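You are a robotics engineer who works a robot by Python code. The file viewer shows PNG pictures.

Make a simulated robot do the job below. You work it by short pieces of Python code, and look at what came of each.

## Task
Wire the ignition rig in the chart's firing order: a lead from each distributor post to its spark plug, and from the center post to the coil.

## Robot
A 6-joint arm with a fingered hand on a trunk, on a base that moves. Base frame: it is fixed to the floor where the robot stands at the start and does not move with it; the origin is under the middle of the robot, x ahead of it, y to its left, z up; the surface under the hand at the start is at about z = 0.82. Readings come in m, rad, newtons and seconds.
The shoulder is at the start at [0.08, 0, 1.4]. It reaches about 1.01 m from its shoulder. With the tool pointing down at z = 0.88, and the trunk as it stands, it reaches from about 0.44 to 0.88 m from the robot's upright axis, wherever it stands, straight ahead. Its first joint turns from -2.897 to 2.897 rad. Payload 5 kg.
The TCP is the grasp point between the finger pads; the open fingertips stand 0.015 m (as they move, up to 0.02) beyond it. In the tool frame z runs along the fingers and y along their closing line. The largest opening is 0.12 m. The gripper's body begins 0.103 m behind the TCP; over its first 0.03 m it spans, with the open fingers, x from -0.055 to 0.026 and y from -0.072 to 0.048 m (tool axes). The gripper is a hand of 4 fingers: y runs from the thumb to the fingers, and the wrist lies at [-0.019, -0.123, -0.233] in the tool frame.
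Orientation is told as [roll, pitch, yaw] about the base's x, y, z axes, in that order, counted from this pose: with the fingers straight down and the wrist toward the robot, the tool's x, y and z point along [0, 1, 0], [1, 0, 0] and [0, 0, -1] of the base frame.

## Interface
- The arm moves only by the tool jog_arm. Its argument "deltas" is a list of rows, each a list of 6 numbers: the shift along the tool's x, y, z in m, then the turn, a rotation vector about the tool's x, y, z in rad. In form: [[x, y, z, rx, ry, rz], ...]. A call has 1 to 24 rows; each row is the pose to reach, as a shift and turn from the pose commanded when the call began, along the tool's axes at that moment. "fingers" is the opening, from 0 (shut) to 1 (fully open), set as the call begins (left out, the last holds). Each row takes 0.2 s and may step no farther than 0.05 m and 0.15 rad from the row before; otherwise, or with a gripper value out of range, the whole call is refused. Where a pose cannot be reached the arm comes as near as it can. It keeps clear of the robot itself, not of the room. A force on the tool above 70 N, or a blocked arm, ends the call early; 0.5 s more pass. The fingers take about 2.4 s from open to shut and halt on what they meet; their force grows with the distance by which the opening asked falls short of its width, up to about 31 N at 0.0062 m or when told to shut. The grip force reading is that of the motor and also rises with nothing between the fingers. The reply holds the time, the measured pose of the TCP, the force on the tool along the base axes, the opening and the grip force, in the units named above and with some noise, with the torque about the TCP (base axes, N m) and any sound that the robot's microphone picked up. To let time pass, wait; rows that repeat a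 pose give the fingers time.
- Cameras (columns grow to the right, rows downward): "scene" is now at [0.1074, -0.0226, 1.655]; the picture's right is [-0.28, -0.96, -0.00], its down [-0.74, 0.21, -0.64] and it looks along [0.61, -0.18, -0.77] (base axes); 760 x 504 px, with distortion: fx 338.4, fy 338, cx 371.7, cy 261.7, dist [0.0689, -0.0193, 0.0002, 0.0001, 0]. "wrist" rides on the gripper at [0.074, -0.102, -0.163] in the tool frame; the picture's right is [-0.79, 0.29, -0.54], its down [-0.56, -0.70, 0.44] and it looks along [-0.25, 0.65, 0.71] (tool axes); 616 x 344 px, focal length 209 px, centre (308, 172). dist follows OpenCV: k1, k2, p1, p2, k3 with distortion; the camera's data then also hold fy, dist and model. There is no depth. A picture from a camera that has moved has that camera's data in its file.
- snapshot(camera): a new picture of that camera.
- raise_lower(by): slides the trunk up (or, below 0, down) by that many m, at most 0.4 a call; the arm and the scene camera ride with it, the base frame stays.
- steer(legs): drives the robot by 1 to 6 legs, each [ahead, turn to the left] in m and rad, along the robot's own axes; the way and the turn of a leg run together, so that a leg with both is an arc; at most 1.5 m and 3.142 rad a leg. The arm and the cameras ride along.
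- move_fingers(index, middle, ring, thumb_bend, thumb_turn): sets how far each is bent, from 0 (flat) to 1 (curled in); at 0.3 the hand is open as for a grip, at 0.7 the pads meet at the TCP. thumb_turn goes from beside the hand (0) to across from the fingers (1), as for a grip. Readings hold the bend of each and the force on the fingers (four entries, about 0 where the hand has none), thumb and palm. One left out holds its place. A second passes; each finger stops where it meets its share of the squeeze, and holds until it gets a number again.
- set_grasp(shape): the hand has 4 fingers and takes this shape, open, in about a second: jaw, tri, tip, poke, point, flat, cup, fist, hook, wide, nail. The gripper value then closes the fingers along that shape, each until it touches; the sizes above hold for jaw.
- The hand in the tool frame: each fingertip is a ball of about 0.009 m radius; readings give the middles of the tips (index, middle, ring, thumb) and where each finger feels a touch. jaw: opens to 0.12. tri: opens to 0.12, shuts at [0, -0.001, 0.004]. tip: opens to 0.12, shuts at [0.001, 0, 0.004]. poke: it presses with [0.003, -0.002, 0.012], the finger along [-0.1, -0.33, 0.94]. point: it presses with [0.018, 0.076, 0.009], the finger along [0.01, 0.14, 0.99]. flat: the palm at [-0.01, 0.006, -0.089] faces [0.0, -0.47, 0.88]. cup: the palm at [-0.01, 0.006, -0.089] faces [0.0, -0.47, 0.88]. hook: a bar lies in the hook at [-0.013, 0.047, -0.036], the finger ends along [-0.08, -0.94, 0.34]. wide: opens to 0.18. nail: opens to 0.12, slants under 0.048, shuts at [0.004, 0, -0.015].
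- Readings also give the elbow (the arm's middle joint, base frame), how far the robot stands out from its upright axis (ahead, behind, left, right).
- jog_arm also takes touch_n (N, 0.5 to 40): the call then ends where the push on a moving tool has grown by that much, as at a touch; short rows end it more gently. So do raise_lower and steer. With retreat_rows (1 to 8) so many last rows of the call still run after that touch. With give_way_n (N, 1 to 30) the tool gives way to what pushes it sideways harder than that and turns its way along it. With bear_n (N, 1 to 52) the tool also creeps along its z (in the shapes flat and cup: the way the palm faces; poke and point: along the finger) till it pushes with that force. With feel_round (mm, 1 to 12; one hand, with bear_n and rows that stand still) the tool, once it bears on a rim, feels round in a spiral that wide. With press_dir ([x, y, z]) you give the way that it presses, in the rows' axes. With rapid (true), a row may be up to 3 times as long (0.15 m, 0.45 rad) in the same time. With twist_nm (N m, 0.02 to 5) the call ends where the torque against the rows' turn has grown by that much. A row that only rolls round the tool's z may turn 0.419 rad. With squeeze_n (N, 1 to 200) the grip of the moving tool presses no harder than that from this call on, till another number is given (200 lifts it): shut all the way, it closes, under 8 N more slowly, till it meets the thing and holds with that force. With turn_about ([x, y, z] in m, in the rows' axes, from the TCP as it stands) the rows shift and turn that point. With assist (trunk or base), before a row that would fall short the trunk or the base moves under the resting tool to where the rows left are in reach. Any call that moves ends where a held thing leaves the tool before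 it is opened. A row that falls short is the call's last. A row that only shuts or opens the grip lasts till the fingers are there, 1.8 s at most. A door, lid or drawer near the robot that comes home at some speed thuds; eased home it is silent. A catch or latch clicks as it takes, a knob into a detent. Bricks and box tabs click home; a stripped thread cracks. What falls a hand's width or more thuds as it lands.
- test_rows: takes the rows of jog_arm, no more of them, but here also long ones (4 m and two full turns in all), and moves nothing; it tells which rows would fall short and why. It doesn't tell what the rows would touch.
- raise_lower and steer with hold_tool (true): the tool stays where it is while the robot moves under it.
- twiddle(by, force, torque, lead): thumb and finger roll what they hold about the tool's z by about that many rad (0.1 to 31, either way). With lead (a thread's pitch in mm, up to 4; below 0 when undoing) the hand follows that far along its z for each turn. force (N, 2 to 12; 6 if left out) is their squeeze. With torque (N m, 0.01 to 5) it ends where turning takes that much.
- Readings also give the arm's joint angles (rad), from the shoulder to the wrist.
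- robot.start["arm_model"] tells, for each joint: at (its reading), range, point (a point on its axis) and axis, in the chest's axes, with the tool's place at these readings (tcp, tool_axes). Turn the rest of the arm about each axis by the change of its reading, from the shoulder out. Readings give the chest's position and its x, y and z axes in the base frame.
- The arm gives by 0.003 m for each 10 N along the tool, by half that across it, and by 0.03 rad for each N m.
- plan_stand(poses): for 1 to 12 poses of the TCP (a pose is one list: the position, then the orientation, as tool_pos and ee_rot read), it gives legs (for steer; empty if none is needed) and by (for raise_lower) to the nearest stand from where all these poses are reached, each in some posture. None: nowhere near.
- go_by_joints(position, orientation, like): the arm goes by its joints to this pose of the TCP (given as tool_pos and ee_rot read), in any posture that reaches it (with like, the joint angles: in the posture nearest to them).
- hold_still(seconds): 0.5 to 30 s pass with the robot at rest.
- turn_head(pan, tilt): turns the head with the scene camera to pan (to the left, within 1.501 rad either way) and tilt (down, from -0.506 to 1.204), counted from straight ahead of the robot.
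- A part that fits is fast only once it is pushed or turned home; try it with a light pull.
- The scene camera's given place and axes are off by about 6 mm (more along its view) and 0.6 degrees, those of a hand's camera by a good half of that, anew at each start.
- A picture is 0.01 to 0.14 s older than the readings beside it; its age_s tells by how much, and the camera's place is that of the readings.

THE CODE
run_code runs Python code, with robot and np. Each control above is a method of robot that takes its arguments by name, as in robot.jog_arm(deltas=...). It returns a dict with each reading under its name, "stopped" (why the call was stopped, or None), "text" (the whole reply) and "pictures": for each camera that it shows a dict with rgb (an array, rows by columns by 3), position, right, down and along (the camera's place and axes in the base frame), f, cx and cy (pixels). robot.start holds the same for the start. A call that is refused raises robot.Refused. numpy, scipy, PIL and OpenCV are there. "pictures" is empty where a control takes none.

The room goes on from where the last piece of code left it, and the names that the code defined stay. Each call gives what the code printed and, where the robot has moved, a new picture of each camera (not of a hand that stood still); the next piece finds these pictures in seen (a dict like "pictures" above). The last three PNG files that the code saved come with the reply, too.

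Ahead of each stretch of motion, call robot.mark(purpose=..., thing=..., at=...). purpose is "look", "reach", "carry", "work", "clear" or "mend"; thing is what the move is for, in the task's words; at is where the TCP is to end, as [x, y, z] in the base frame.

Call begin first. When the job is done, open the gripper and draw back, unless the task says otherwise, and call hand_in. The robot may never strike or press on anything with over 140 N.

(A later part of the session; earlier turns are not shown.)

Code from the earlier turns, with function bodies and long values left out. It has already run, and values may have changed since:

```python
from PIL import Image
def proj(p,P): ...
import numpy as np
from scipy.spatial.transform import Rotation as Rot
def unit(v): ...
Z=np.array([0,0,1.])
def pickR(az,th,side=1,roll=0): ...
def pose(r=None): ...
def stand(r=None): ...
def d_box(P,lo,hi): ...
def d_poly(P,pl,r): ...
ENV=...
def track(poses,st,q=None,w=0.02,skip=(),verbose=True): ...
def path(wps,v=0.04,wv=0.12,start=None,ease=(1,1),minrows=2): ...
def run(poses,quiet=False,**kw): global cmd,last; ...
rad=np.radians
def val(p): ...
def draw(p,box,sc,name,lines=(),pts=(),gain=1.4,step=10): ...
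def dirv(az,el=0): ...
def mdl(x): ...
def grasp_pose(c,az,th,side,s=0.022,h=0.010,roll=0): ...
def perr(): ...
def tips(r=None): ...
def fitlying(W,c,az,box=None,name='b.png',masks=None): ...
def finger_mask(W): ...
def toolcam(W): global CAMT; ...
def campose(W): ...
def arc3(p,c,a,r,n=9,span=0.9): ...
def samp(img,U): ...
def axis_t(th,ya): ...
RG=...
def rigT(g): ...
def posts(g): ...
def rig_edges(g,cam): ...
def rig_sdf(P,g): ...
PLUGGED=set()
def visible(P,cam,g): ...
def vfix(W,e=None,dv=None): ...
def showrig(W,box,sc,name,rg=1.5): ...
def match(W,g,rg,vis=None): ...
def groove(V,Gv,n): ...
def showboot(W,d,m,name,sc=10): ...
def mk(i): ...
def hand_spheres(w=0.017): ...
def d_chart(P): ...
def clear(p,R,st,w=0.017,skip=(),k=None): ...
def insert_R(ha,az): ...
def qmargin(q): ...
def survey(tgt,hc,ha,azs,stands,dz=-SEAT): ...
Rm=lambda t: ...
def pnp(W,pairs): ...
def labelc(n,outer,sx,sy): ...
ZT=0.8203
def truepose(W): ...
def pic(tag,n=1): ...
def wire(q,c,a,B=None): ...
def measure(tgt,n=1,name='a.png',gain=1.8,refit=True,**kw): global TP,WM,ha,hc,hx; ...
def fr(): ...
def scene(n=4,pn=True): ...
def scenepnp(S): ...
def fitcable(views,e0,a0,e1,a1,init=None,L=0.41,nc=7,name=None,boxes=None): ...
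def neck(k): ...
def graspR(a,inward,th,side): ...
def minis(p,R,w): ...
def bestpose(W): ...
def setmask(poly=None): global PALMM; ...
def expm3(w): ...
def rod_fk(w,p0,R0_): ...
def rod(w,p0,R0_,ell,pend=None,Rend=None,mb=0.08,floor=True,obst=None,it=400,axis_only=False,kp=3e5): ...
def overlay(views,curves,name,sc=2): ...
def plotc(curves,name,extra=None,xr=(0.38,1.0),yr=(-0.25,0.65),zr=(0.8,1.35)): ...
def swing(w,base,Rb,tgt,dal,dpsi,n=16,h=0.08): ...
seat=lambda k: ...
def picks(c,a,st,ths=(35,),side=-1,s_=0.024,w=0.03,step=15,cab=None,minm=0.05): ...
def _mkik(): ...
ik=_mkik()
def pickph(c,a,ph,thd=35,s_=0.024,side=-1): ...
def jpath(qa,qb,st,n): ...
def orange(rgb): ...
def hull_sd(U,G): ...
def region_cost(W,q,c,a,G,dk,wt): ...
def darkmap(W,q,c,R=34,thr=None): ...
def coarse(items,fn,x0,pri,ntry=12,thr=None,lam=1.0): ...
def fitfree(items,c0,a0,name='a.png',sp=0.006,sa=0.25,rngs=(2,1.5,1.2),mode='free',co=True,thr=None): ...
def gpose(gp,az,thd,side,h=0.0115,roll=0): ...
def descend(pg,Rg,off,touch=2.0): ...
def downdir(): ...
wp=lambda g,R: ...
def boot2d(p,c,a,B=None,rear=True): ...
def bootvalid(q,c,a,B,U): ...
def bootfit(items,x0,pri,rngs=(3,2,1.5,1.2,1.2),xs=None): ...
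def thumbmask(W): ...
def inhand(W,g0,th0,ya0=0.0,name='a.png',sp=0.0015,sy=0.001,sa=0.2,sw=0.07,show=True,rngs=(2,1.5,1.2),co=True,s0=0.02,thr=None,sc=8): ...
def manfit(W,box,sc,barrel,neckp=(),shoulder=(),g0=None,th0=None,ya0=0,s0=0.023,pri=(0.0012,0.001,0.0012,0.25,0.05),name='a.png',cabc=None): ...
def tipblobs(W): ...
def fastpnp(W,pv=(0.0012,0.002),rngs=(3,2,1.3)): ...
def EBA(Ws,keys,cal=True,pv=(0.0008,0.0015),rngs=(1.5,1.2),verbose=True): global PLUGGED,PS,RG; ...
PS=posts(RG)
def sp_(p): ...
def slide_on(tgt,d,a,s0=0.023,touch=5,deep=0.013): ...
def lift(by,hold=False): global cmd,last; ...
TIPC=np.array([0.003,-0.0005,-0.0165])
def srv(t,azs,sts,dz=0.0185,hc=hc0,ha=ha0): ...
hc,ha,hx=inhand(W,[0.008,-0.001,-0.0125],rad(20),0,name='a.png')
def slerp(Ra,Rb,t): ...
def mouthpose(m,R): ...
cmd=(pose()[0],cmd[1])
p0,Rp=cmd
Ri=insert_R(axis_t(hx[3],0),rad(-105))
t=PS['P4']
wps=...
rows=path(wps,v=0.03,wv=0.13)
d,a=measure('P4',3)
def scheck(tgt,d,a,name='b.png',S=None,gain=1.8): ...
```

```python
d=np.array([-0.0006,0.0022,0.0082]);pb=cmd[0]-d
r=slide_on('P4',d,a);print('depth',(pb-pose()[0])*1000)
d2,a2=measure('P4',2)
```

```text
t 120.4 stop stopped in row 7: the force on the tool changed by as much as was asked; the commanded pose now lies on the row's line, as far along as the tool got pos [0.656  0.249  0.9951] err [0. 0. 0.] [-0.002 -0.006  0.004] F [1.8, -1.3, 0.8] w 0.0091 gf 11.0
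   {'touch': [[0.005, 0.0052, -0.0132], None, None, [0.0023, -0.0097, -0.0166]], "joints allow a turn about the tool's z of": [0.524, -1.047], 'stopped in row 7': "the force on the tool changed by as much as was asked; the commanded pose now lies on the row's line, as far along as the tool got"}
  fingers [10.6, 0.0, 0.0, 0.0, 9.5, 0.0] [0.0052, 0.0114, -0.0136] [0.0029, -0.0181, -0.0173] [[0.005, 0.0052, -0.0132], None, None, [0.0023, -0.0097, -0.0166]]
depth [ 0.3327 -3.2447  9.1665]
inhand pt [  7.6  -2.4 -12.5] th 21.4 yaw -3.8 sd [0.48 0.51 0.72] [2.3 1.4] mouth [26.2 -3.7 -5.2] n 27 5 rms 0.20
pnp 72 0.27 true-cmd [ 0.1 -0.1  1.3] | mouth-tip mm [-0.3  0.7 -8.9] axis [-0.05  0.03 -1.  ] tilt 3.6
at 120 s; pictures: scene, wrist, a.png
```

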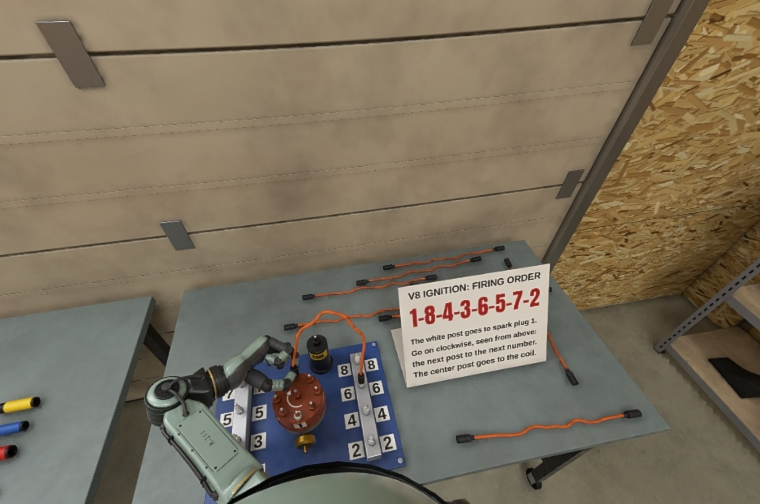

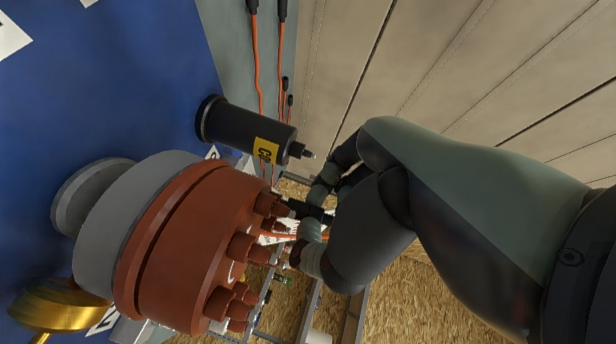

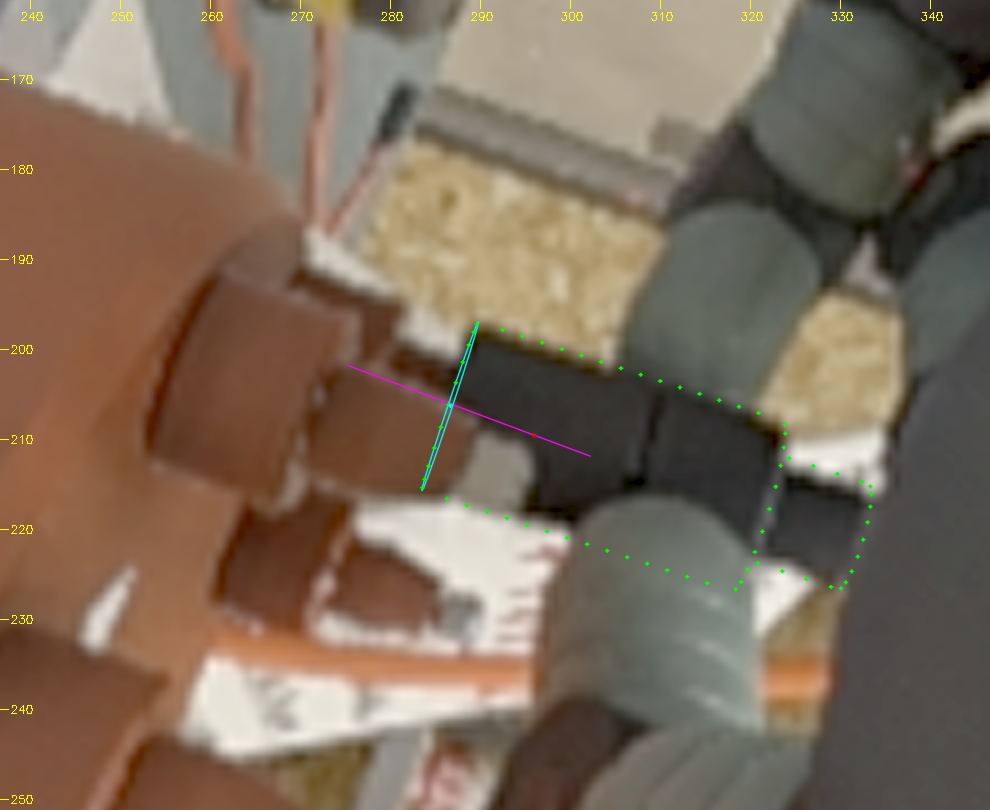

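```python
p0,Rk=cmd
r=run([(p0-[0,0,z],Rk) for z in(0.003,0.006,0.009,0.012,0.014)],touch_n=14,squeeze_n=20);fr();print(r.get('heard'),'depth',(pb-pose()[0])*1000)
d2,a2=measure('P4',2)
```

```text
t 122.2 stop stopped in row 5: the force on the tool changed by as much as was asked; the commanded pose now lies on the row's line, as far along as the tool got pos [0.655  0.2475 0.9884] err [0. 0. 0.] [ 0.004 -0.015  0.006] F [0.6, 1.0, 3.0] w 0.009 gf 20.5
   {'touch': [[0.0044, 0.0065, -0.0148], None, None, [0.0036, -0.0104, -0.0174]], "joints allow a turn about the tool's z of": [0.524, -1.222], 'heard': 'snap', 'stopped in row 5': "the force on the tool changed by as much as was asked; the commanded pose now lies on the row's line, as far along as the tool got"}
  fingers [19.7, 0.0, 0.0, 0.0, 19.5, 0.1] [0.0049, 0.0121, -0.0148] [0.0017, -0.0177, -0.0171] [[0.0044, 0.0065, -0.0148], None, None, [0.0036, -0.0104, -0.0174]]
snap depth [ 1.3327 -1.7447 15.8665]
inhand pt [  7.   -3.1 -14.3] th 24.1 yaw -4.9 sd [0.49 0.54 0.74] [2.3 1.4] mouth [25.2 -4.8 -6.2] n 22 5 rms 0.15
pnp 71 0.31 true-cmd [ 1.1  1.  -0.1] | mouth-tip mm [ -1.    1.2 -15.6] axis [-0.07 -0.   -1.  ] tilt 4.1
at 122 s; pictures: scene, wrist, a.png
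```

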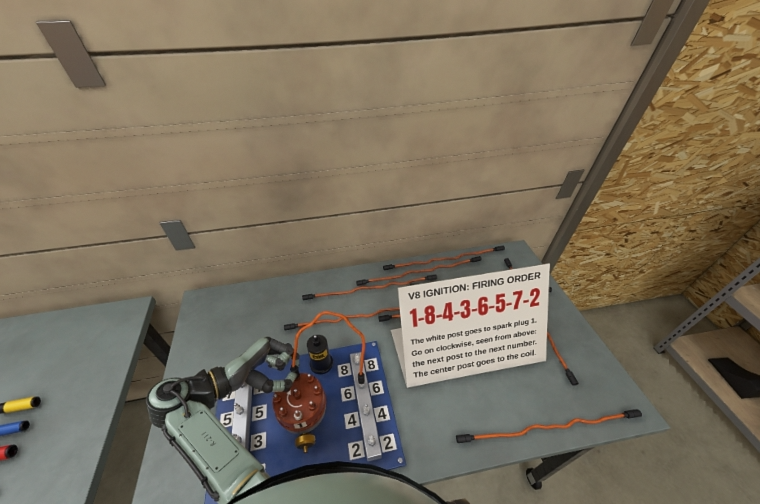

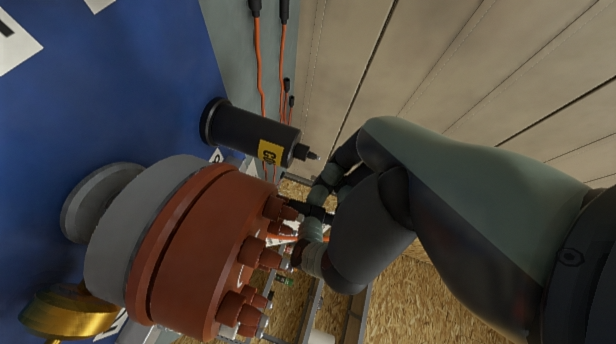

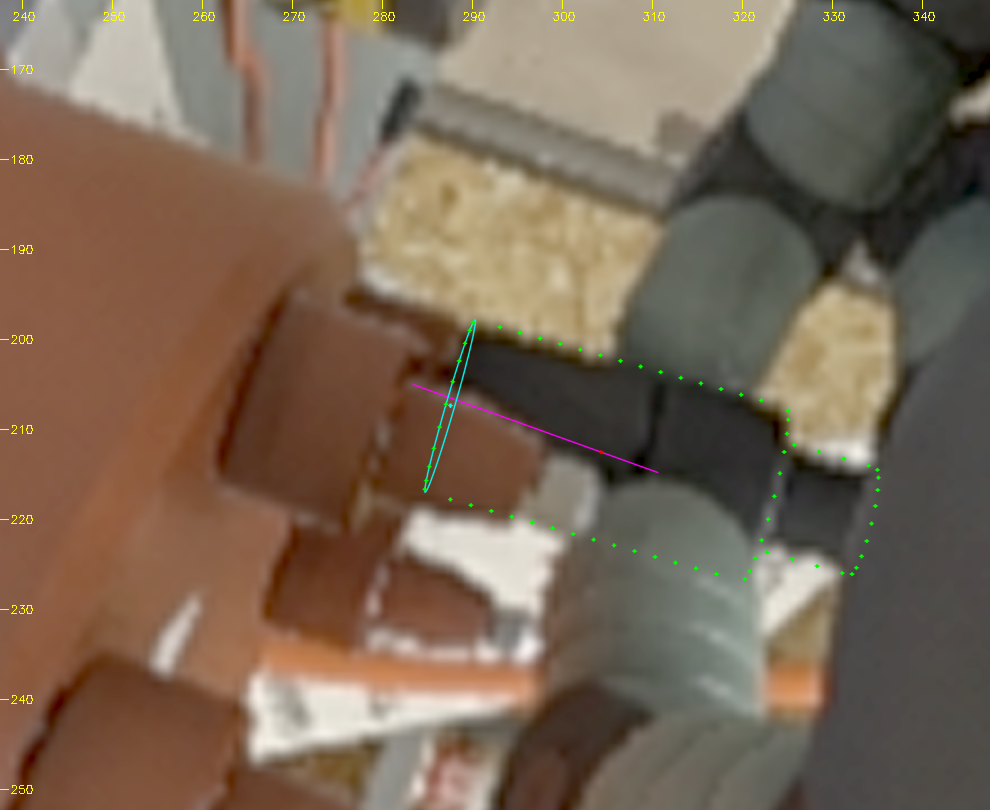

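```python
p0,Rk=cmd
r=run([(p0-[0,0,z],Rk) for z in(0.002,0.004,0.006,0.006)],touch_n=13);fr();print(r.get('heard'),'depth',(pb-pose()[0])*1000,r['ft_torque'])
d2,a2=measure('P4',3)
```

```text
t 123.1 stop None pos [0.655  0.2499 0.9873] err [0.  2.4 4.9] [ 0.002 -0.012  0.005] F [0.0, -0.2, 16.7] w 0.0092 gf 20.0
   {'touch': [[0.0039, 0.0061, -0.0153], None, None, [0.0012, -0.0103, -0.0158]], "joints allow a turn about the tool's z of": [0.524, -1.222]}
  fingers [19.3, 0.0, 0.1, 0.0, 20.4, 0.0] [0.0049, 0.0121, -0.0148] [0.001, -0.0166, -0.0169] [[0.0039, 0.0061, -0.0153], None, None, [0.0012, -0.0103, -0.0158]]
None depth [ 1.3327 -4.1447 16.9665] [0.21, -0.09, 0.04]
inhand pt [  7.1  -2.9 -15.3] th 16.6 yaw -5.9 sd [0.36 0.55 0.75] [0.9 1. ] mouth [26.1 -5.  -9.7] n 15 5 rms 0.23
pnp 69 0.27 true-cmd [1.  1.2 4.5] | mouth-tip mm [ -0.5   4.8 -16.5] axis [-0.06  0.12 -0.99] tilt 7.9
at 123 s; pictures: scene, wrist, a.png
```

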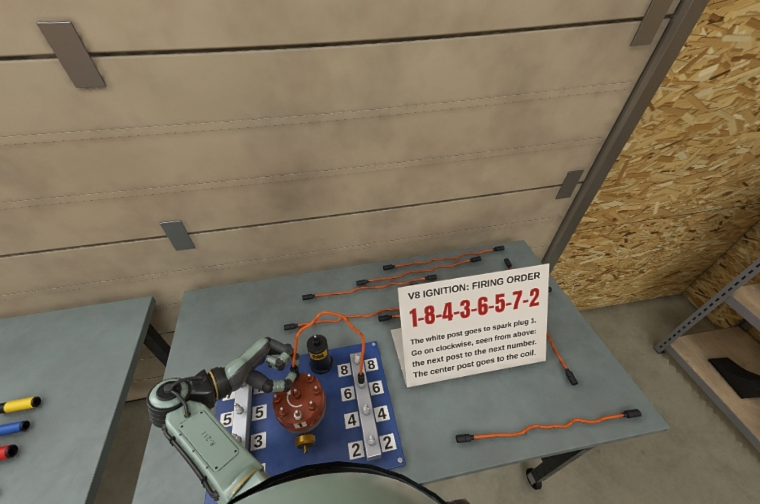

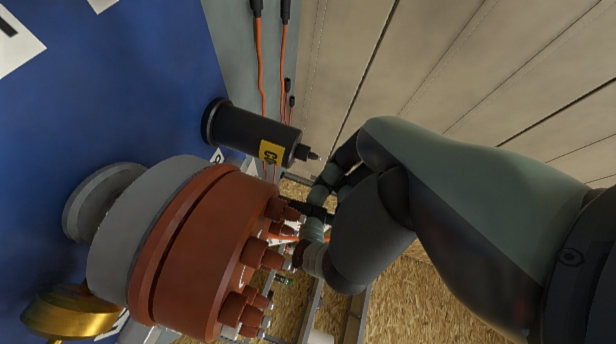

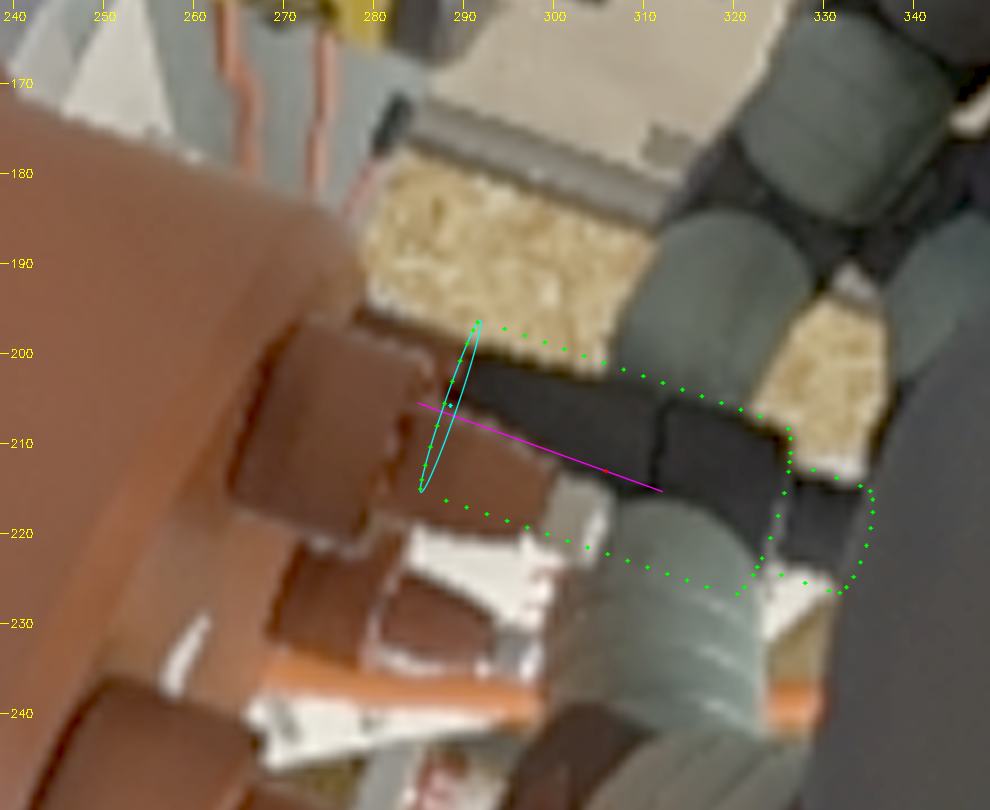

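```python
PLUGGED.add('P4')
p0,Rk=cmd;zt=Rk[:,2]
robot.mark(purpose="clear",thing="lead on post P4",at=list(map(float,p0-zt*0.06+[0,0,0.035])))
r=run([(p0+[0,0,0.005],Rk),(p0+[0,0,0.007],Rk),(p0+[0,0,0.009],Rk)]+path([(p0-zt*0.025+[0,0,0.02],Rk),(p0-zt*0.07+[0.015,0,0.04],Rk)],start=(p0+[0,0,0.009],Rk),v=0.025),fingers=0.22);fr()
W=pic('r33',3);W33=W;print(bestpose(W)[1]);S=scene();scenepnp(S);S33=S
CABS={}
CABS['b']=fitcable([W,S],neck('S6'),-Z,neck('P4')+[0,0,0.002],-Z,name='b.png');print(np.round(CABS['b'][::5],3))
```

```text
t 125.4 stop None pos [0.6862 0.3116 1.0471] err [-0.6  1.5 -1.8] [-0.002 -0.006  0.006] F [0.2, 0.3, -0.1] w 0.0263 gf 0.1
   {"joints allow a turn about the tool's z of": [0.349, -0.873]}
  fingers [0.0, 0.0, 0.0, 0.1, 0.0, 0.0] [0.0036, 0.0231, -0.0142] [0.0035, -0.0234, -0.017] None
146
[[0.646 0.106 0.932]
 [0.653 0.103 0.967]
 [0.665 0.095 1.003]
 [0.679 0.094 1.036]
 [0.697 0.108 1.063]
 [0.716 0.132 1.087]
 [0.722 0.159 1.108]
 [0.708 0.187 1.123]
 [0.691 0.216 1.12 ]
 [0.678 0.239 1.099]
 [0.669 0.249 1.068]
 [0.66  0.259 1.036]]
at 125 s; pictures: scene, wrist, b.png
```

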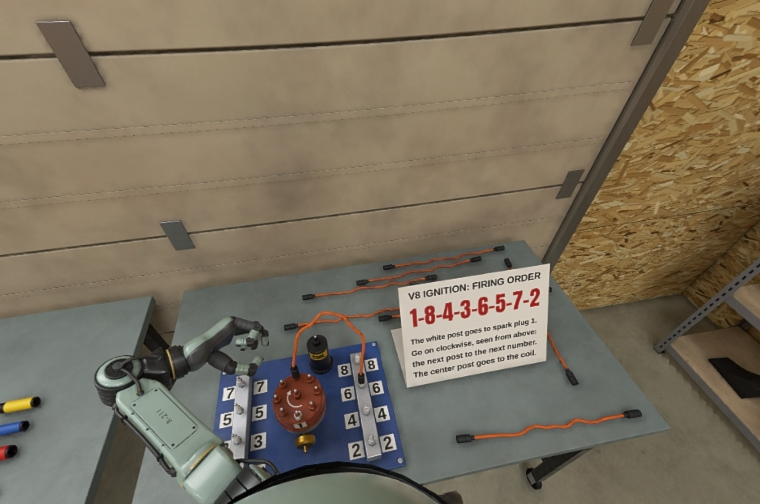

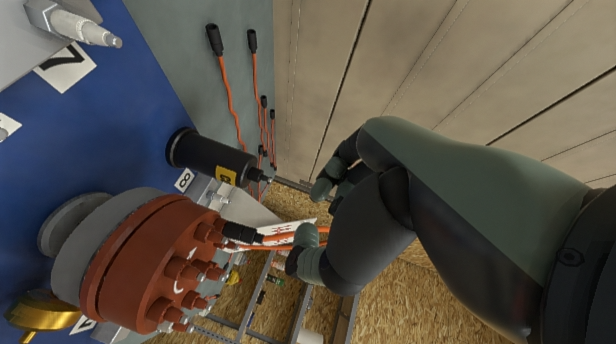

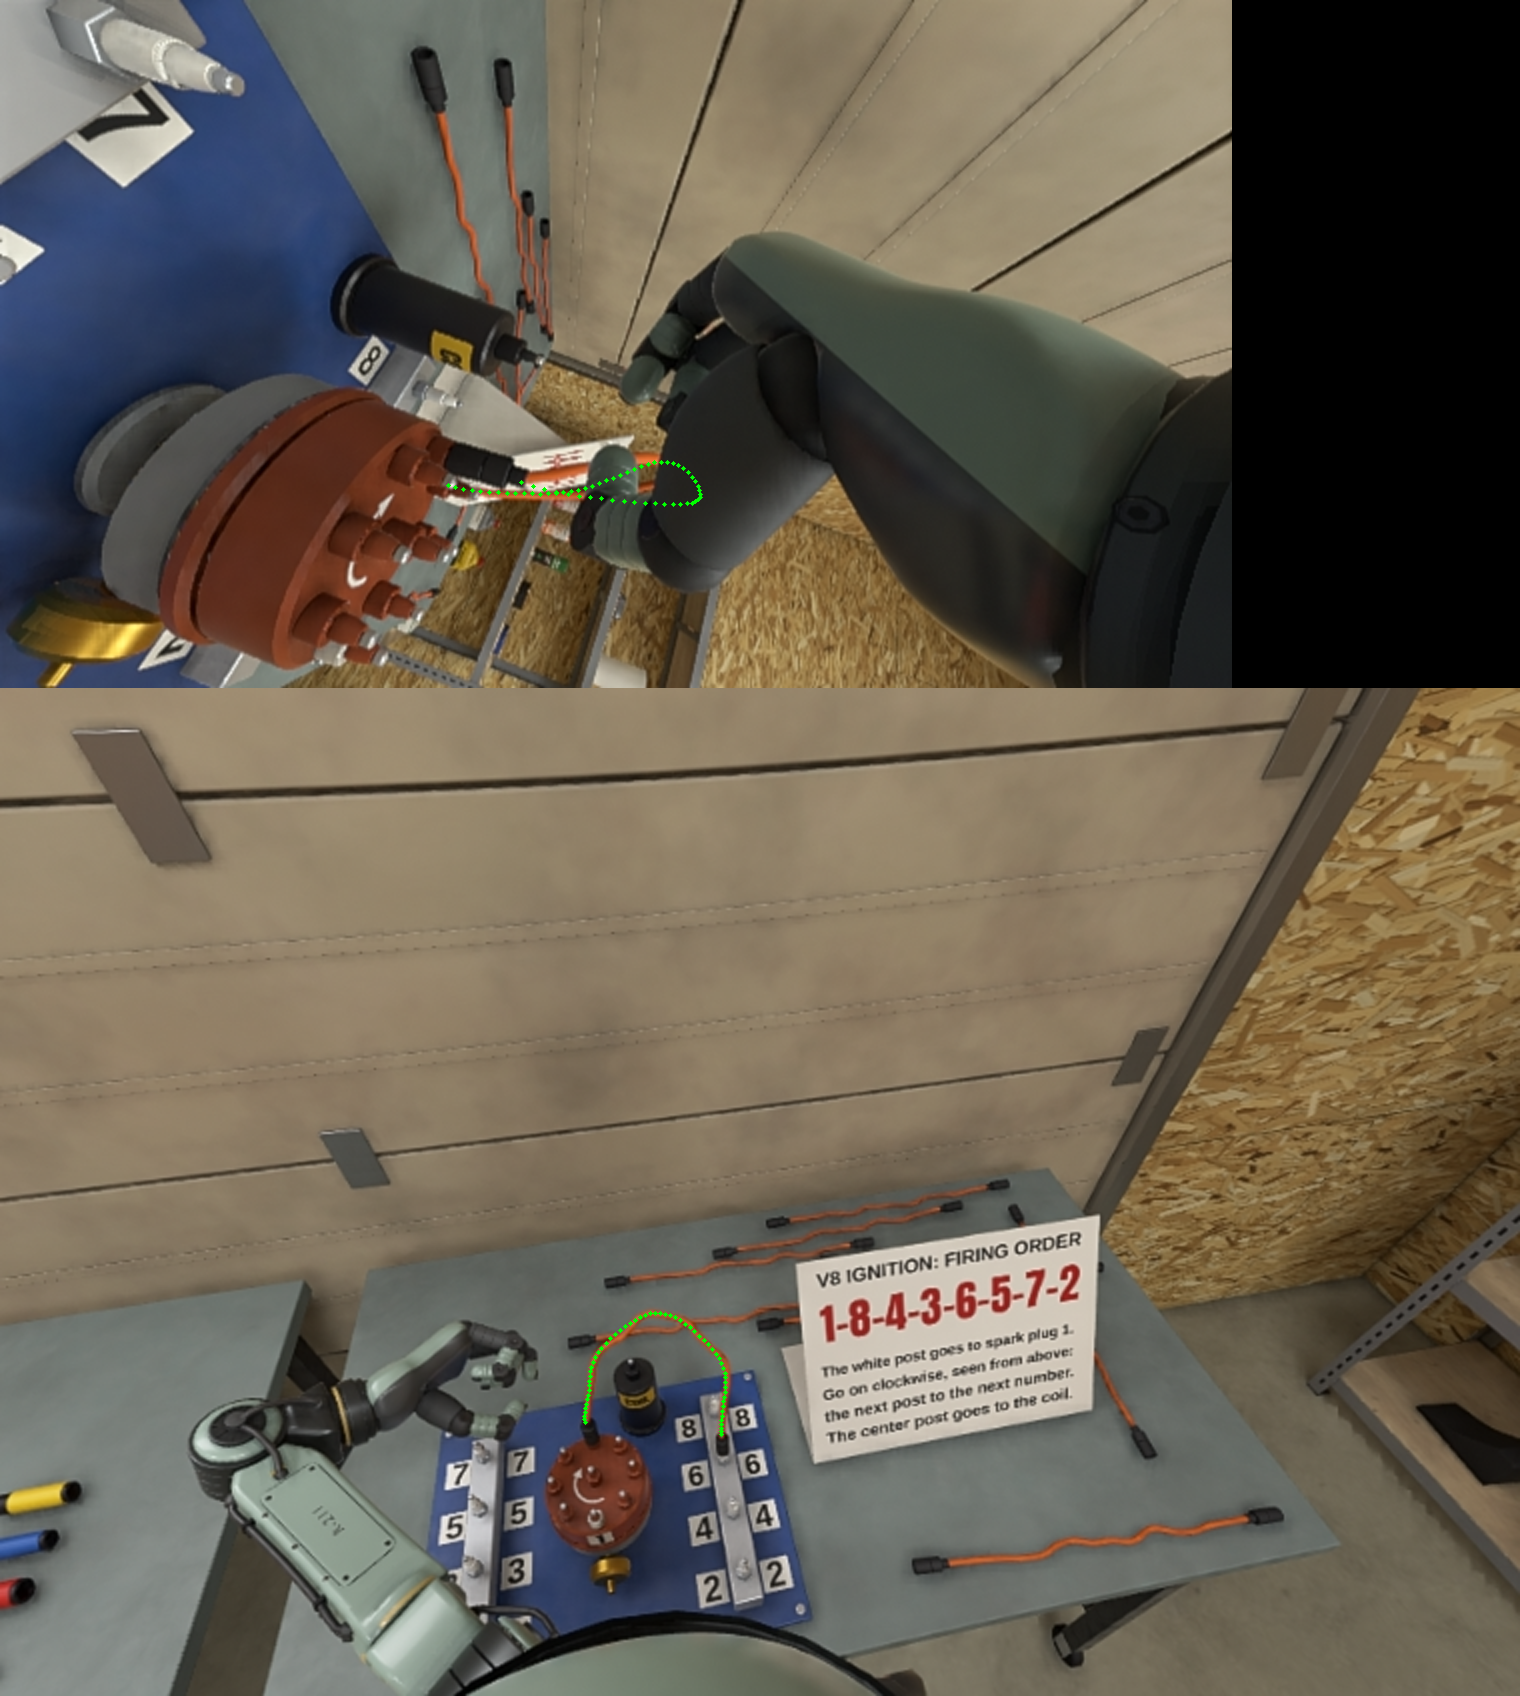

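```python
c_,a_=fitfree([W33,S33],seat('P4')+[0,0,0.002],unit([0.001,0,-1]),name='a.png',sp=0.001,sa=0.05,co=False);print((c_-PS['P4'])*1000)
ZS=ZT
LEAD={}
for nm,m,az in(('F',(0.90,0.312),90),('G',(1.01,0.25),90),('H',(1.04,0.055),90),('I',(1.09,-0.055),90),('E',(0.87,0.01),90)):
    LEAD[nm]=fitfree([S33,W33] if nm in 'FG' else [S33],np.r_[m,ZT+0.0087],dirv(rad(az)),name='b.png' if nm=='F' else None,mode='flat',sp=0.008,sa=0.15)
def setcab(k,C):
    CABS[k]=C;ENV['cab_'+k]=lambda P,C=C:d_poly(P,C[::2],0.0035)
setcab('b',CABS['b'])
ENV['foot']=(lambda f0:(lambda P:np.minimum(f0(P),d_box(P,[0.76,-0.44,0.8],[0.825,-0.02,0.83]))))(ENV['foot'])
c,a=LEAD['F'];gp=c-a*0.026;azF=np.arctan2(a[1],a[0])
for st in [(0.14,0.17,0,1.5),(0.17,0.17,0,1.555),(0.2,0.17,0,1.555)]:
    for th in(-20,-10,0,10,20):
        pg,Rg=gpose(gp,azF,th,-1,h=0.0105);k=ik(pg,Rg,st,False)
        print(st,th,'%.2f'%qmargin(k[0][0]) if k else '-',[x for x in clear(pg,Rg,st,0.028) if x[1]!='table'][:2],[x for x in clear(pg,Rg,st,0.028) if x[1]=='table'])
```

```text
boot mouth [0.6566 0.2631 0.9675] axis [-0.0723 -0.003  -0.9974] az -177.6 el -85.8 sd [0.1 0.1 0.1] [0.6 0.3] n [57, 43] rms 0.14
[ -0.2379  -0.3188 -15.4847]
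boot mouth [0.8956 0.3139 0.829 ] axis [-0.01  1.    0.  ] az 90.6 el 0.0 sd [0.1 0.1 8. ] [0.5 8.6] n [55, 56] rms 0.11
boot mouth [1.0044 0.25   0.829 ] axis [-0.0211  0.9998  0.    ] az 91.2 el 0.0 sd [0.2 0.2 8. ] [0.7 8.6] n [55, 55] rms 0.15
boot mouth [1.0285 0.057  0.829 ] axis [-0.0889  0.996   0.    ] az 95.1 el 0.0 sd [0.3 0.3 8. ] [1.5 8.6] n [56] rms 0.29
boot mouth [ 1.0839 -0.0533  0.829 ] axis [-0.0079  1.      0.    ] az 90.5 el 0.0 sd [0.3 0.3 8. ] [1.5 8.6] n [54] rms 0.15
boot mouth [0.8658 0.011  0.829 ] axis [-0.0034  1.      0.    ] az 90.2 el 0.0 sd [0.2 0.2 8. ] [1.1 8.6] n [56] rms 0.16
(0.14, 0.17, 0, 1.5) -20 0.55 [(0.0062, 'cab_b', 'fore'), (0.0412, 'rig', 'fore')] [(0.0034, 'table', 'index')]
(0.14, 0.17, 0, 1.5) -10 0.69 [(-0.0205, 'cab_b', 'fore'), (0.0286, 'rig', 'fore')] [(0.0039, 'table', 'index')]
(0.14, 0.17, 0, 1.5) 0 0.74 [(-0.0469, 'cab_b', 'fore'), (0.0251, 'rig', 'fore')] [(0.0043, 'table', 'index')]
(0.14, 0.17, 0, 1.5) 10 0.73 [(-0.0286, 'cab_b', 'fore'), (0.0115, 'rig', 'wrist')] [(0.0047, 'table', 'index')]
(0.14, 0.17, 0, 1.5) 20 0.66 [(-0.0002, 'cab_b', 'fore'), (0.0003, 'rig', 'wrist')] [(0.0045, 'table', 'thumb')]
(0.17, 0.17, 0, 1.555) -20 - [(0.0456, 'board', 'thumb'), (0.0597, 'rig', 'cam')] [(0.0034, 'table', 'index')]
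(0.17, 0.17, 0, 1.555) -10 0.51 [(-0.0141, 'cab_b', 'fore'), (0.0457, 'board', 'thumb')] [(0.0039, 'table', 'index')]
(0.17, 0.17, 0, 1.555) 0 0.58 [(-0.042, 'cab_b', 'fore'), (0.0327, 'rig', 'wrist')] [(0.0043, 'table', 'index')]
(0.17, 0.17, 0, 1.555) 10 0.56 [(-0.035, 'cab_b', 'fore'), (0.0115, 'rig', 'wrist')] [(0.0047, 'table', 'index')]
(0.17, 0.17, 0, 1.555) 20 0.43 [(-0.0197, 'cab_b', 'fore'), (0.0003, 'rig', 'wrist')] [(0.0045, 'table', 'thumb')]
(0.2, 0.17, 0, 1.555) -20 0.63 [(0.005, 'cab_b', 'fore'), (0.0456, 'board', 'thumb')] [(0.0034, 'table', 'index')]
(0.2, 0.17, 0, 1.555) -10 0.70 [(-0.0197, 'cab_b', 'fore'), (0.0354, 'rig', 'fore')] [(0.0039, 'table', 'index')]
(0.2, 0.17, 0, 1.555) 0 0.67 [(-0.0456, 'cab_b', 'fore'), (0.0327, 'rig', 'wrist')] [(0.0043, 'table', 'index')]
(0.2, 0.17, 0, 1.555) 10 0.66 [(-0.0303, 'cab_b', 'fore'), (0.0115, 'rig', 'wrist')] [(0.0047, 'table', 'index')]
(0.2, 0.17, 0, 1.555) 20 0.68 [(-0.008, 'cab_b', 'fore'), (0.0003, 'rig', 'wrist')] [(0.0045, 'table', 'thumb')]
at 125 s; pictures: a.png, b.png
```

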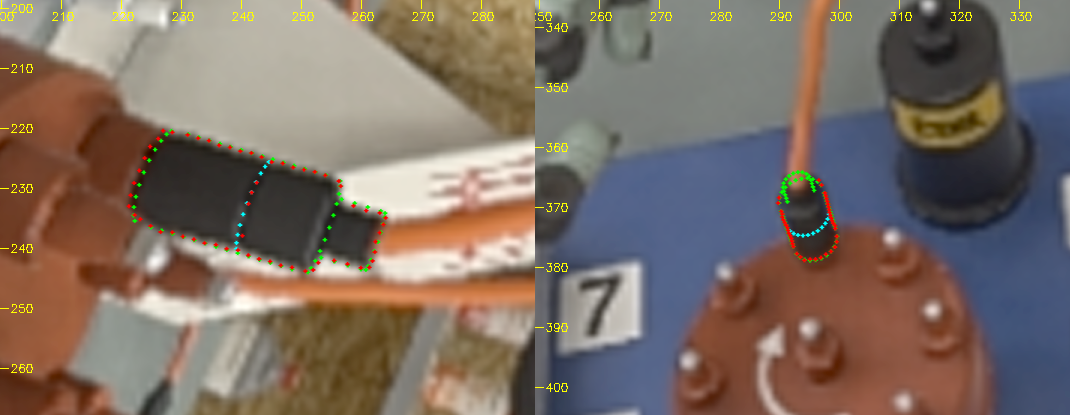

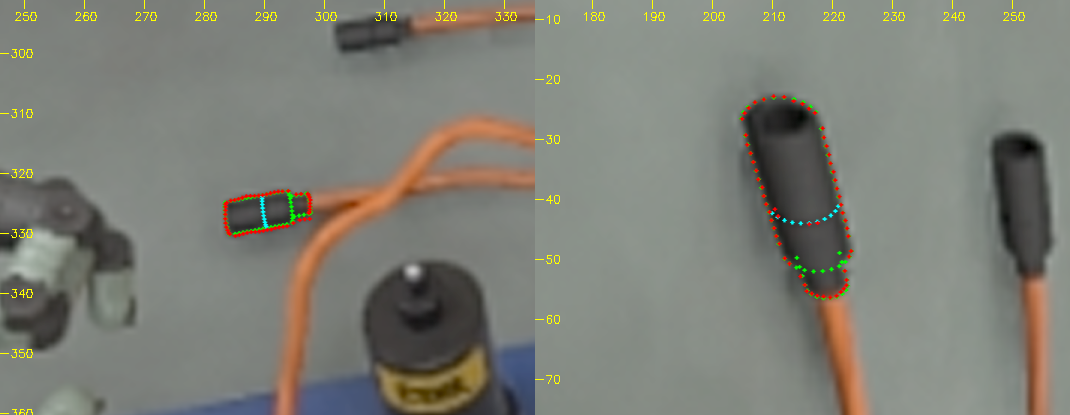

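```python
c,a=LEAD['F'];gp=c-a*0.026;azF=np.arctan2(a[1],a[0])
pg,Rg=gpose(gp,azF,-22,-1,h=0.0105)
rows=path([(np.array([0.80,0.325,1.0]),slerp(cmd[1],Rg,0.45)),(pg+[-0.005,0.004,0.075],slerp(cmd[1],Rg,0.95)),(pg+[0,0,0.022],Rg)],v=0.04,wv=0.13)
tr=track(rows,stand(),w=0.028)
if tr['margin']>0.1 and tr['worst'][0][0]>0.002:
    robot.mark(purpose="reach",thing="left boot of the next lead (for the centre post)",at=list(map(float,pg)))
    r=run(rows,fingers=0.23);fr()
    W=pic('h34',3);W34=W;TP,n=bestpose(W);print(n,(TP[0]-cmd[0])*1000,Rot.from_matrix(TP[1]@cmd[1].T).as_rotvec())
    c1,a1=fitfree([W],c,a,name='a.png',mode='flat',sp=0.002,sa=0.05)
```

```text
rows 11 joint margin 0.26 (2, 5) max dq 0.14 end q [-0.31  0.59  0.    0.73 -0.66 -0.86  0.49] 
 clear [(0.0143, 'cab_b', 'fore', 10), (0.0253, 'table', 'index', 10), (0.0519, 'rig', 'fore', 10), (0.0536, 'board', 'thumb', 10), (0.1448, 'table2', 'cam', 0), (0.2097, 'door', 'index', 10)]
t 128.1 stop None pos [0.8988 0.2802 0.8376] err [ 2.3  1.3 -1. ] [-0.002 -0.007  0.002] F [0.4, 0.2, 0.2] w 0.0278 gf 0.0
   {"joints allow a turn about the tool's z of": [0.349, -0.873]}
  fingers [0.0, 0.0, 0.1, 0.0, 0.0, 0.0] [0.0037, 0.0231, -0.0141] [0.0034, -0.0235, -0.017] None
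0 [ 1.9927  1.5213 -1.2784] [-0.0006 -0.0071  0.0005]
boot mouth [0.8955 0.3137 0.829 ] axis [-0.0118  0.9999  0.    ] az 90.7 el 0.0 sd [0.1 0.1 2. ] [0.4 2.9] n [45] rms 0.08
at 128 s; pictures: scene, wrist, a.png
```

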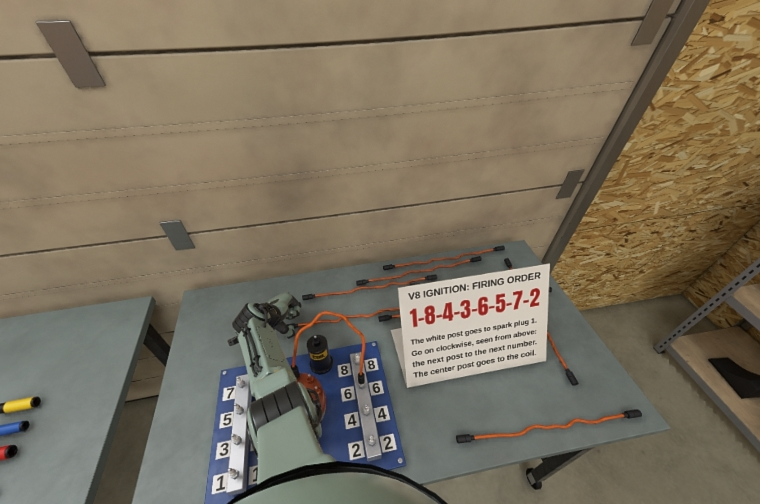

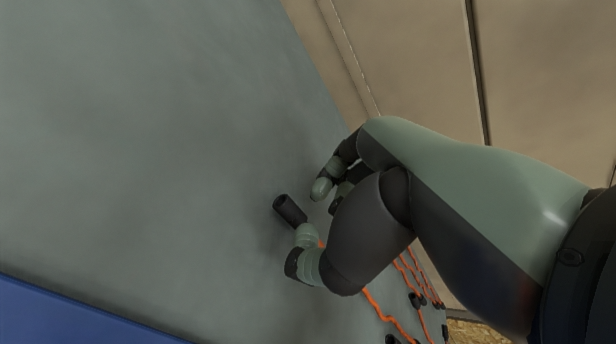

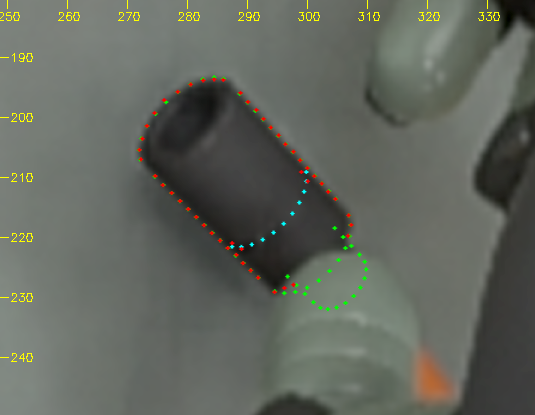

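```python
c,a=c1,a1;gp=c-a*0.026;azF=np.arctan2(a[1],a[0])
pg,Rg=gpose(gp,azF,-22,-1,h=0.0105);off=TP[0]-cmd[0]
r=descend(pg,Rg,off);fr();print(tips())
r=run([cmd]*3,fingers=0,squeeze_n=5,bear_n=2,press_dir=downdir());fr();print(tips())
cmd=(pose()[0],cmd[1])
W=pic('g35',3);W35=W
hc,ha,hx=inhand(W,[0.008,-0.002,-0.016],rad(-22),0,name='a.png')
g0=cmd[0]+cmd[1]@TIPC;g1=np.array([0.86,0.485,g0[2]]);rows=[]
ts=np.cumsum([0.3,0.7,1,1,1,1,1,1,0.7,0.3]);ts/=ts[-1]
for t in ts:
    R=pickR(azF+rad(6)*t,rad(-22+45*t),-1);g=g0+(g1-g0)*np.array([t**1.5,t,0])+[0,0,0.0025*min(1,t*20)];rows.append((g-R@TIPC,R))
tr=track(rows,stand(),w=0.013)
```

```text
t 130.0 stop stopped in row 6: the force on the tool changed by as much as was asked; the commanded pose now lies on the row's line, as far along as the tool got pos [0.8953 0.2772 0.8187] err [0. 0. 0.] [0. 0. 0.] F [-0.3, 0.4, 0.4] w 0.0278 gf 0.0
   {'touch': [[0.0082, 0.0185, -0.0055], None, None, None], "joints allow a turn about the tool's z of": [0.175, -0.873], 'stopped in row 6': "the force on the tool changed by as much as was asked; the commanded pose now lies on the row's line, as far along as the tool got"}
  fingers [0.8, 0.0, 0.0, 0.0, 0.0, 0.0] [0.0043, 0.0225, -0.0137] [0.0034, -0.0235, -0.017] [[0.0082, 0.0185, -0.0055], None, None, None]
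[[0.9176 0.2866 0.8299]
 [0.8716 0.2865 0.833 ]]
t 131.9 stop None pos [0.894  0.2774 0.8181] err [-1.3  0.2 -0.6] [0. 0. 0.] F [-1.1, -1.0, 1.1] w 0.0123 gf 5.1
   {'mean force': [0.08, -0.35, 1.17], 'touch': [[0.005, 0.0078, -0.0131], None, None, [0.0039, -0.0096, -0.016]], "joints allow a turn about the tool's z of": [0.175, -0.873]}
  fingers [5.2, 0.0, 0.0, 0.1, 4.1, 0.0] [0.0049, 0.0129, -0.0151] [0.0026, -0.018, -0.017] [[0.005, 0.0078, -0.0131], None, None, [0.0039, -0.0096, -0.016]]
[[0.9067 0.2878 0.8303]
 [0.8758 0.286  0.8327]]
inhand pt [ 11.8  -0.3 -16.1] th -17.6 yaw -8.4 sd [0.28 0.44 0.68] [1.1 0.6] mouth [ 30.6  -3.3 -22.1] n 36 4 rms 0.54
rows 10 joint margin 0.56 (9, 3) max dq 0.15 end q [-0.36  0.6   0.    0.59  0.35 -0.49  0.12] 
 clear [(0.0067, 'table', 'index', 0), (0.0114, 'cab_b', 'fore', 0), (0.0206, 'board', 'thumb', 9), (0.0394, 'rig', 'fore', 9), (0.1615, 'table2', 'index', 9), (0.2148, 'door', 'index', 0)]
at 132 s; pictures: scene, wrist, a.png
```

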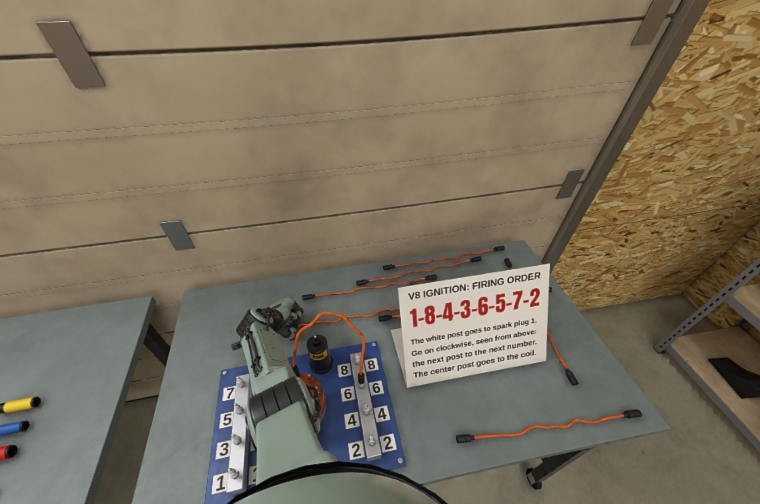

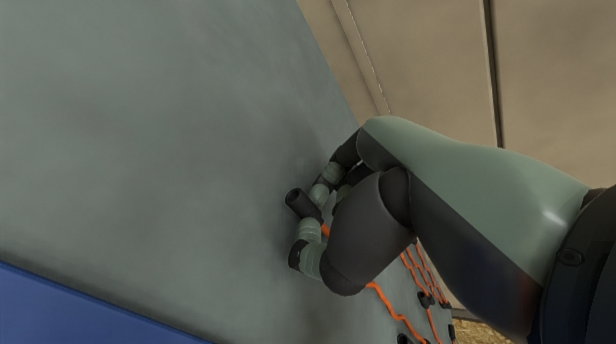

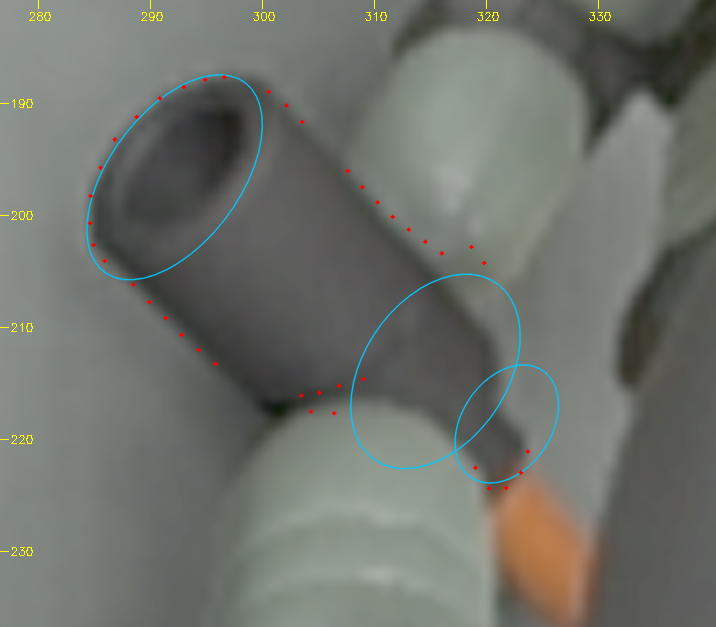

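```python
rows=[]
for t in ts:
    R=pickR(azF+rad(6)*t,rad(-22+45*t),-1,rad(-3)*t);g=g0+(g1-g0)*np.array([t**1.5,t,0])+[0,0,0.002*min(1,t*20)];rows.append((g-R@TIPC,R))
robot.mark(purpose="carry",thing="lead to the distributor's centre post",at=[0.61,0.25,0.995])
r=run(rows,squeeze_n=4);fr();print(tips())
W=pic('g36',3);W36=W
hc,ha,hx=inhand(W,[0.008,-0.002,-0.0135],rad(15),0,name='a.png')
```

```text
t 134.3 stop None pos [0.8606 0.4904 0.8198] err [-0.3  1.6  1.9] [-0.002  0.     0.001] F [-0.2, -1.3, -0.4] w 0.0112 gf 2.6
   {'touch': [[0.0017, 0.0062, -0.0127], None, None, [0.0018, -0.0098, -0.0127]], "joints allow a turn about the tool's z of": [0.0, 0.0]}
  fingers [2.4, 0.0, 0.0, 0.0, 2.1, 0.1] [0.0049, 0.0129, -0.0151] [0.0026, -0.018, -0.017] [[0.0017, 0.0062, -0.0127], None, None, [0.0018, -0.0098, -0.0127]]
[[0.8727 0.4905 0.8363]
 [0.8424 0.484  0.8355]]
inhand pt [ 9.6 -3.7 -9.9] th 25.6 yaw -2.0 sd [0.22 0.44 0.75] [1.4 0.9] mouth [27.6 -4.4 -1.3] n 34 6 rms 0.11
at 134 s; pictures: scene, wrist, a.png
```

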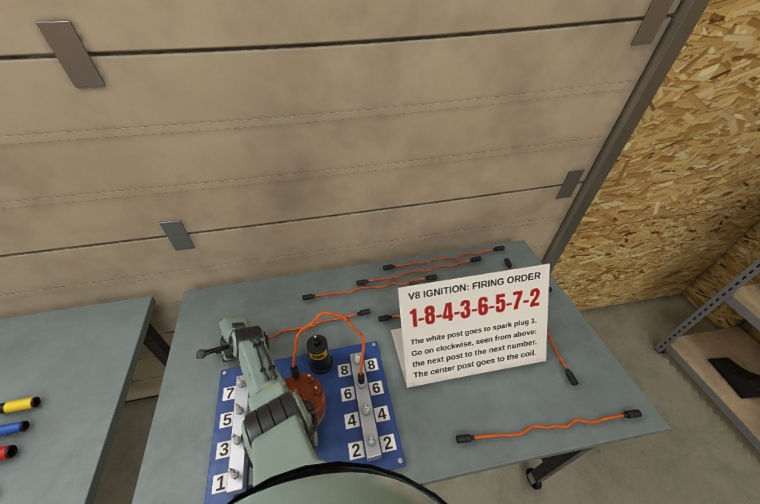

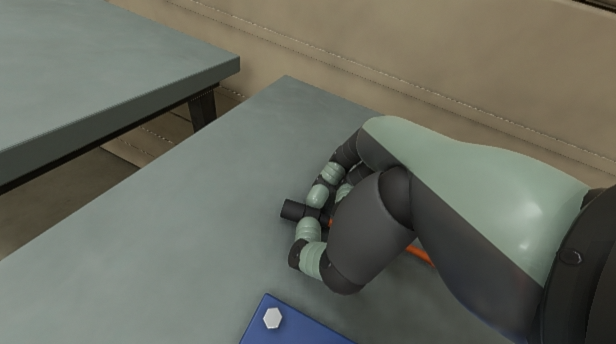

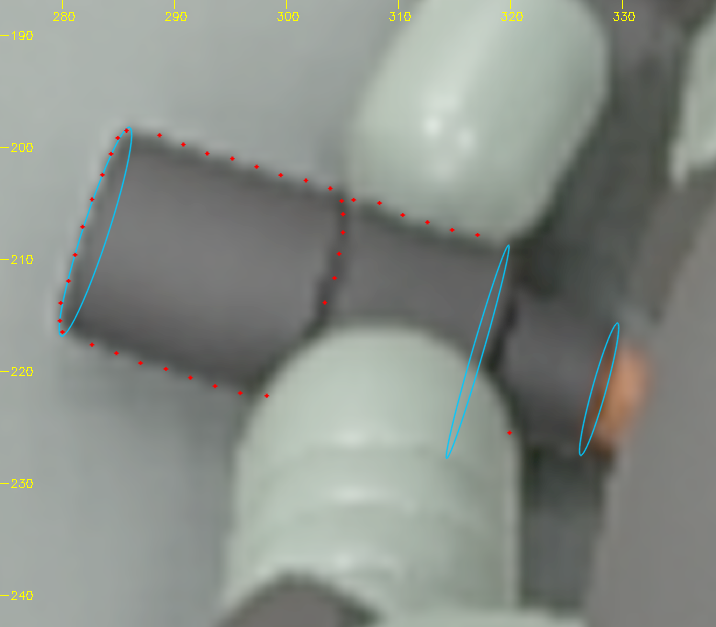

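```python
p0,Rk=cmd
r=run([(p0-[0,0,z],Rk) for z in(0.002,0.004,0.006,0.007)],squeeze_n=1.5,touch_n=4);fr();print(tips())
W=pic('g37',3);W37=W
hc,ha,hx=inhand(W,hx[:3],hx[3],0,name='a.png')
```

```text
t 135.4 stop stopped in row 3: the force on the tool changed by as much as was asked; the commanded pose now lies on the row's line, as far along as the tool got pos [0.8616 0.4888 0.8186] err [0. 0. 0.] [-0.002  0.     0.001] F [-0.6, 0.5, 1.7] w 0.0105 gf 1.9
   {'touch': [[0.0033, 0.0055, -0.0128], None, None, [0.0013, -0.0116, -0.0128]], "joints allow a turn about the tool's z of": [0.0, 0.0], 'stopped in row 3': "the force on the tool changed by as much as was asked; the commanded pose now lies on the row's line, as far along as the tool got"}
  fingers [1.8, 0.0, 0.0, 0.0, 2.2, 0.1] [0.0045, 0.0128, -0.014] [0.0039, -0.0179, -0.0169] [[0.0033, 0.0055, -0.0128], None, None, [0.0013, -0.0116, -0.0128]]
[[0.8737 0.4889 0.8339]
 [0.8433 0.4836 0.8347]]
inhand pt [10.3 -3.5 -9.6] th 25.4 yaw -2.1 sd [0.22 0.45 0.77] [1.5 1. ] mouth [28.3 -4.3 -1. ] n 34 6 rms 0.12
at 135 s; pictures: scene, wrist, a.png
```

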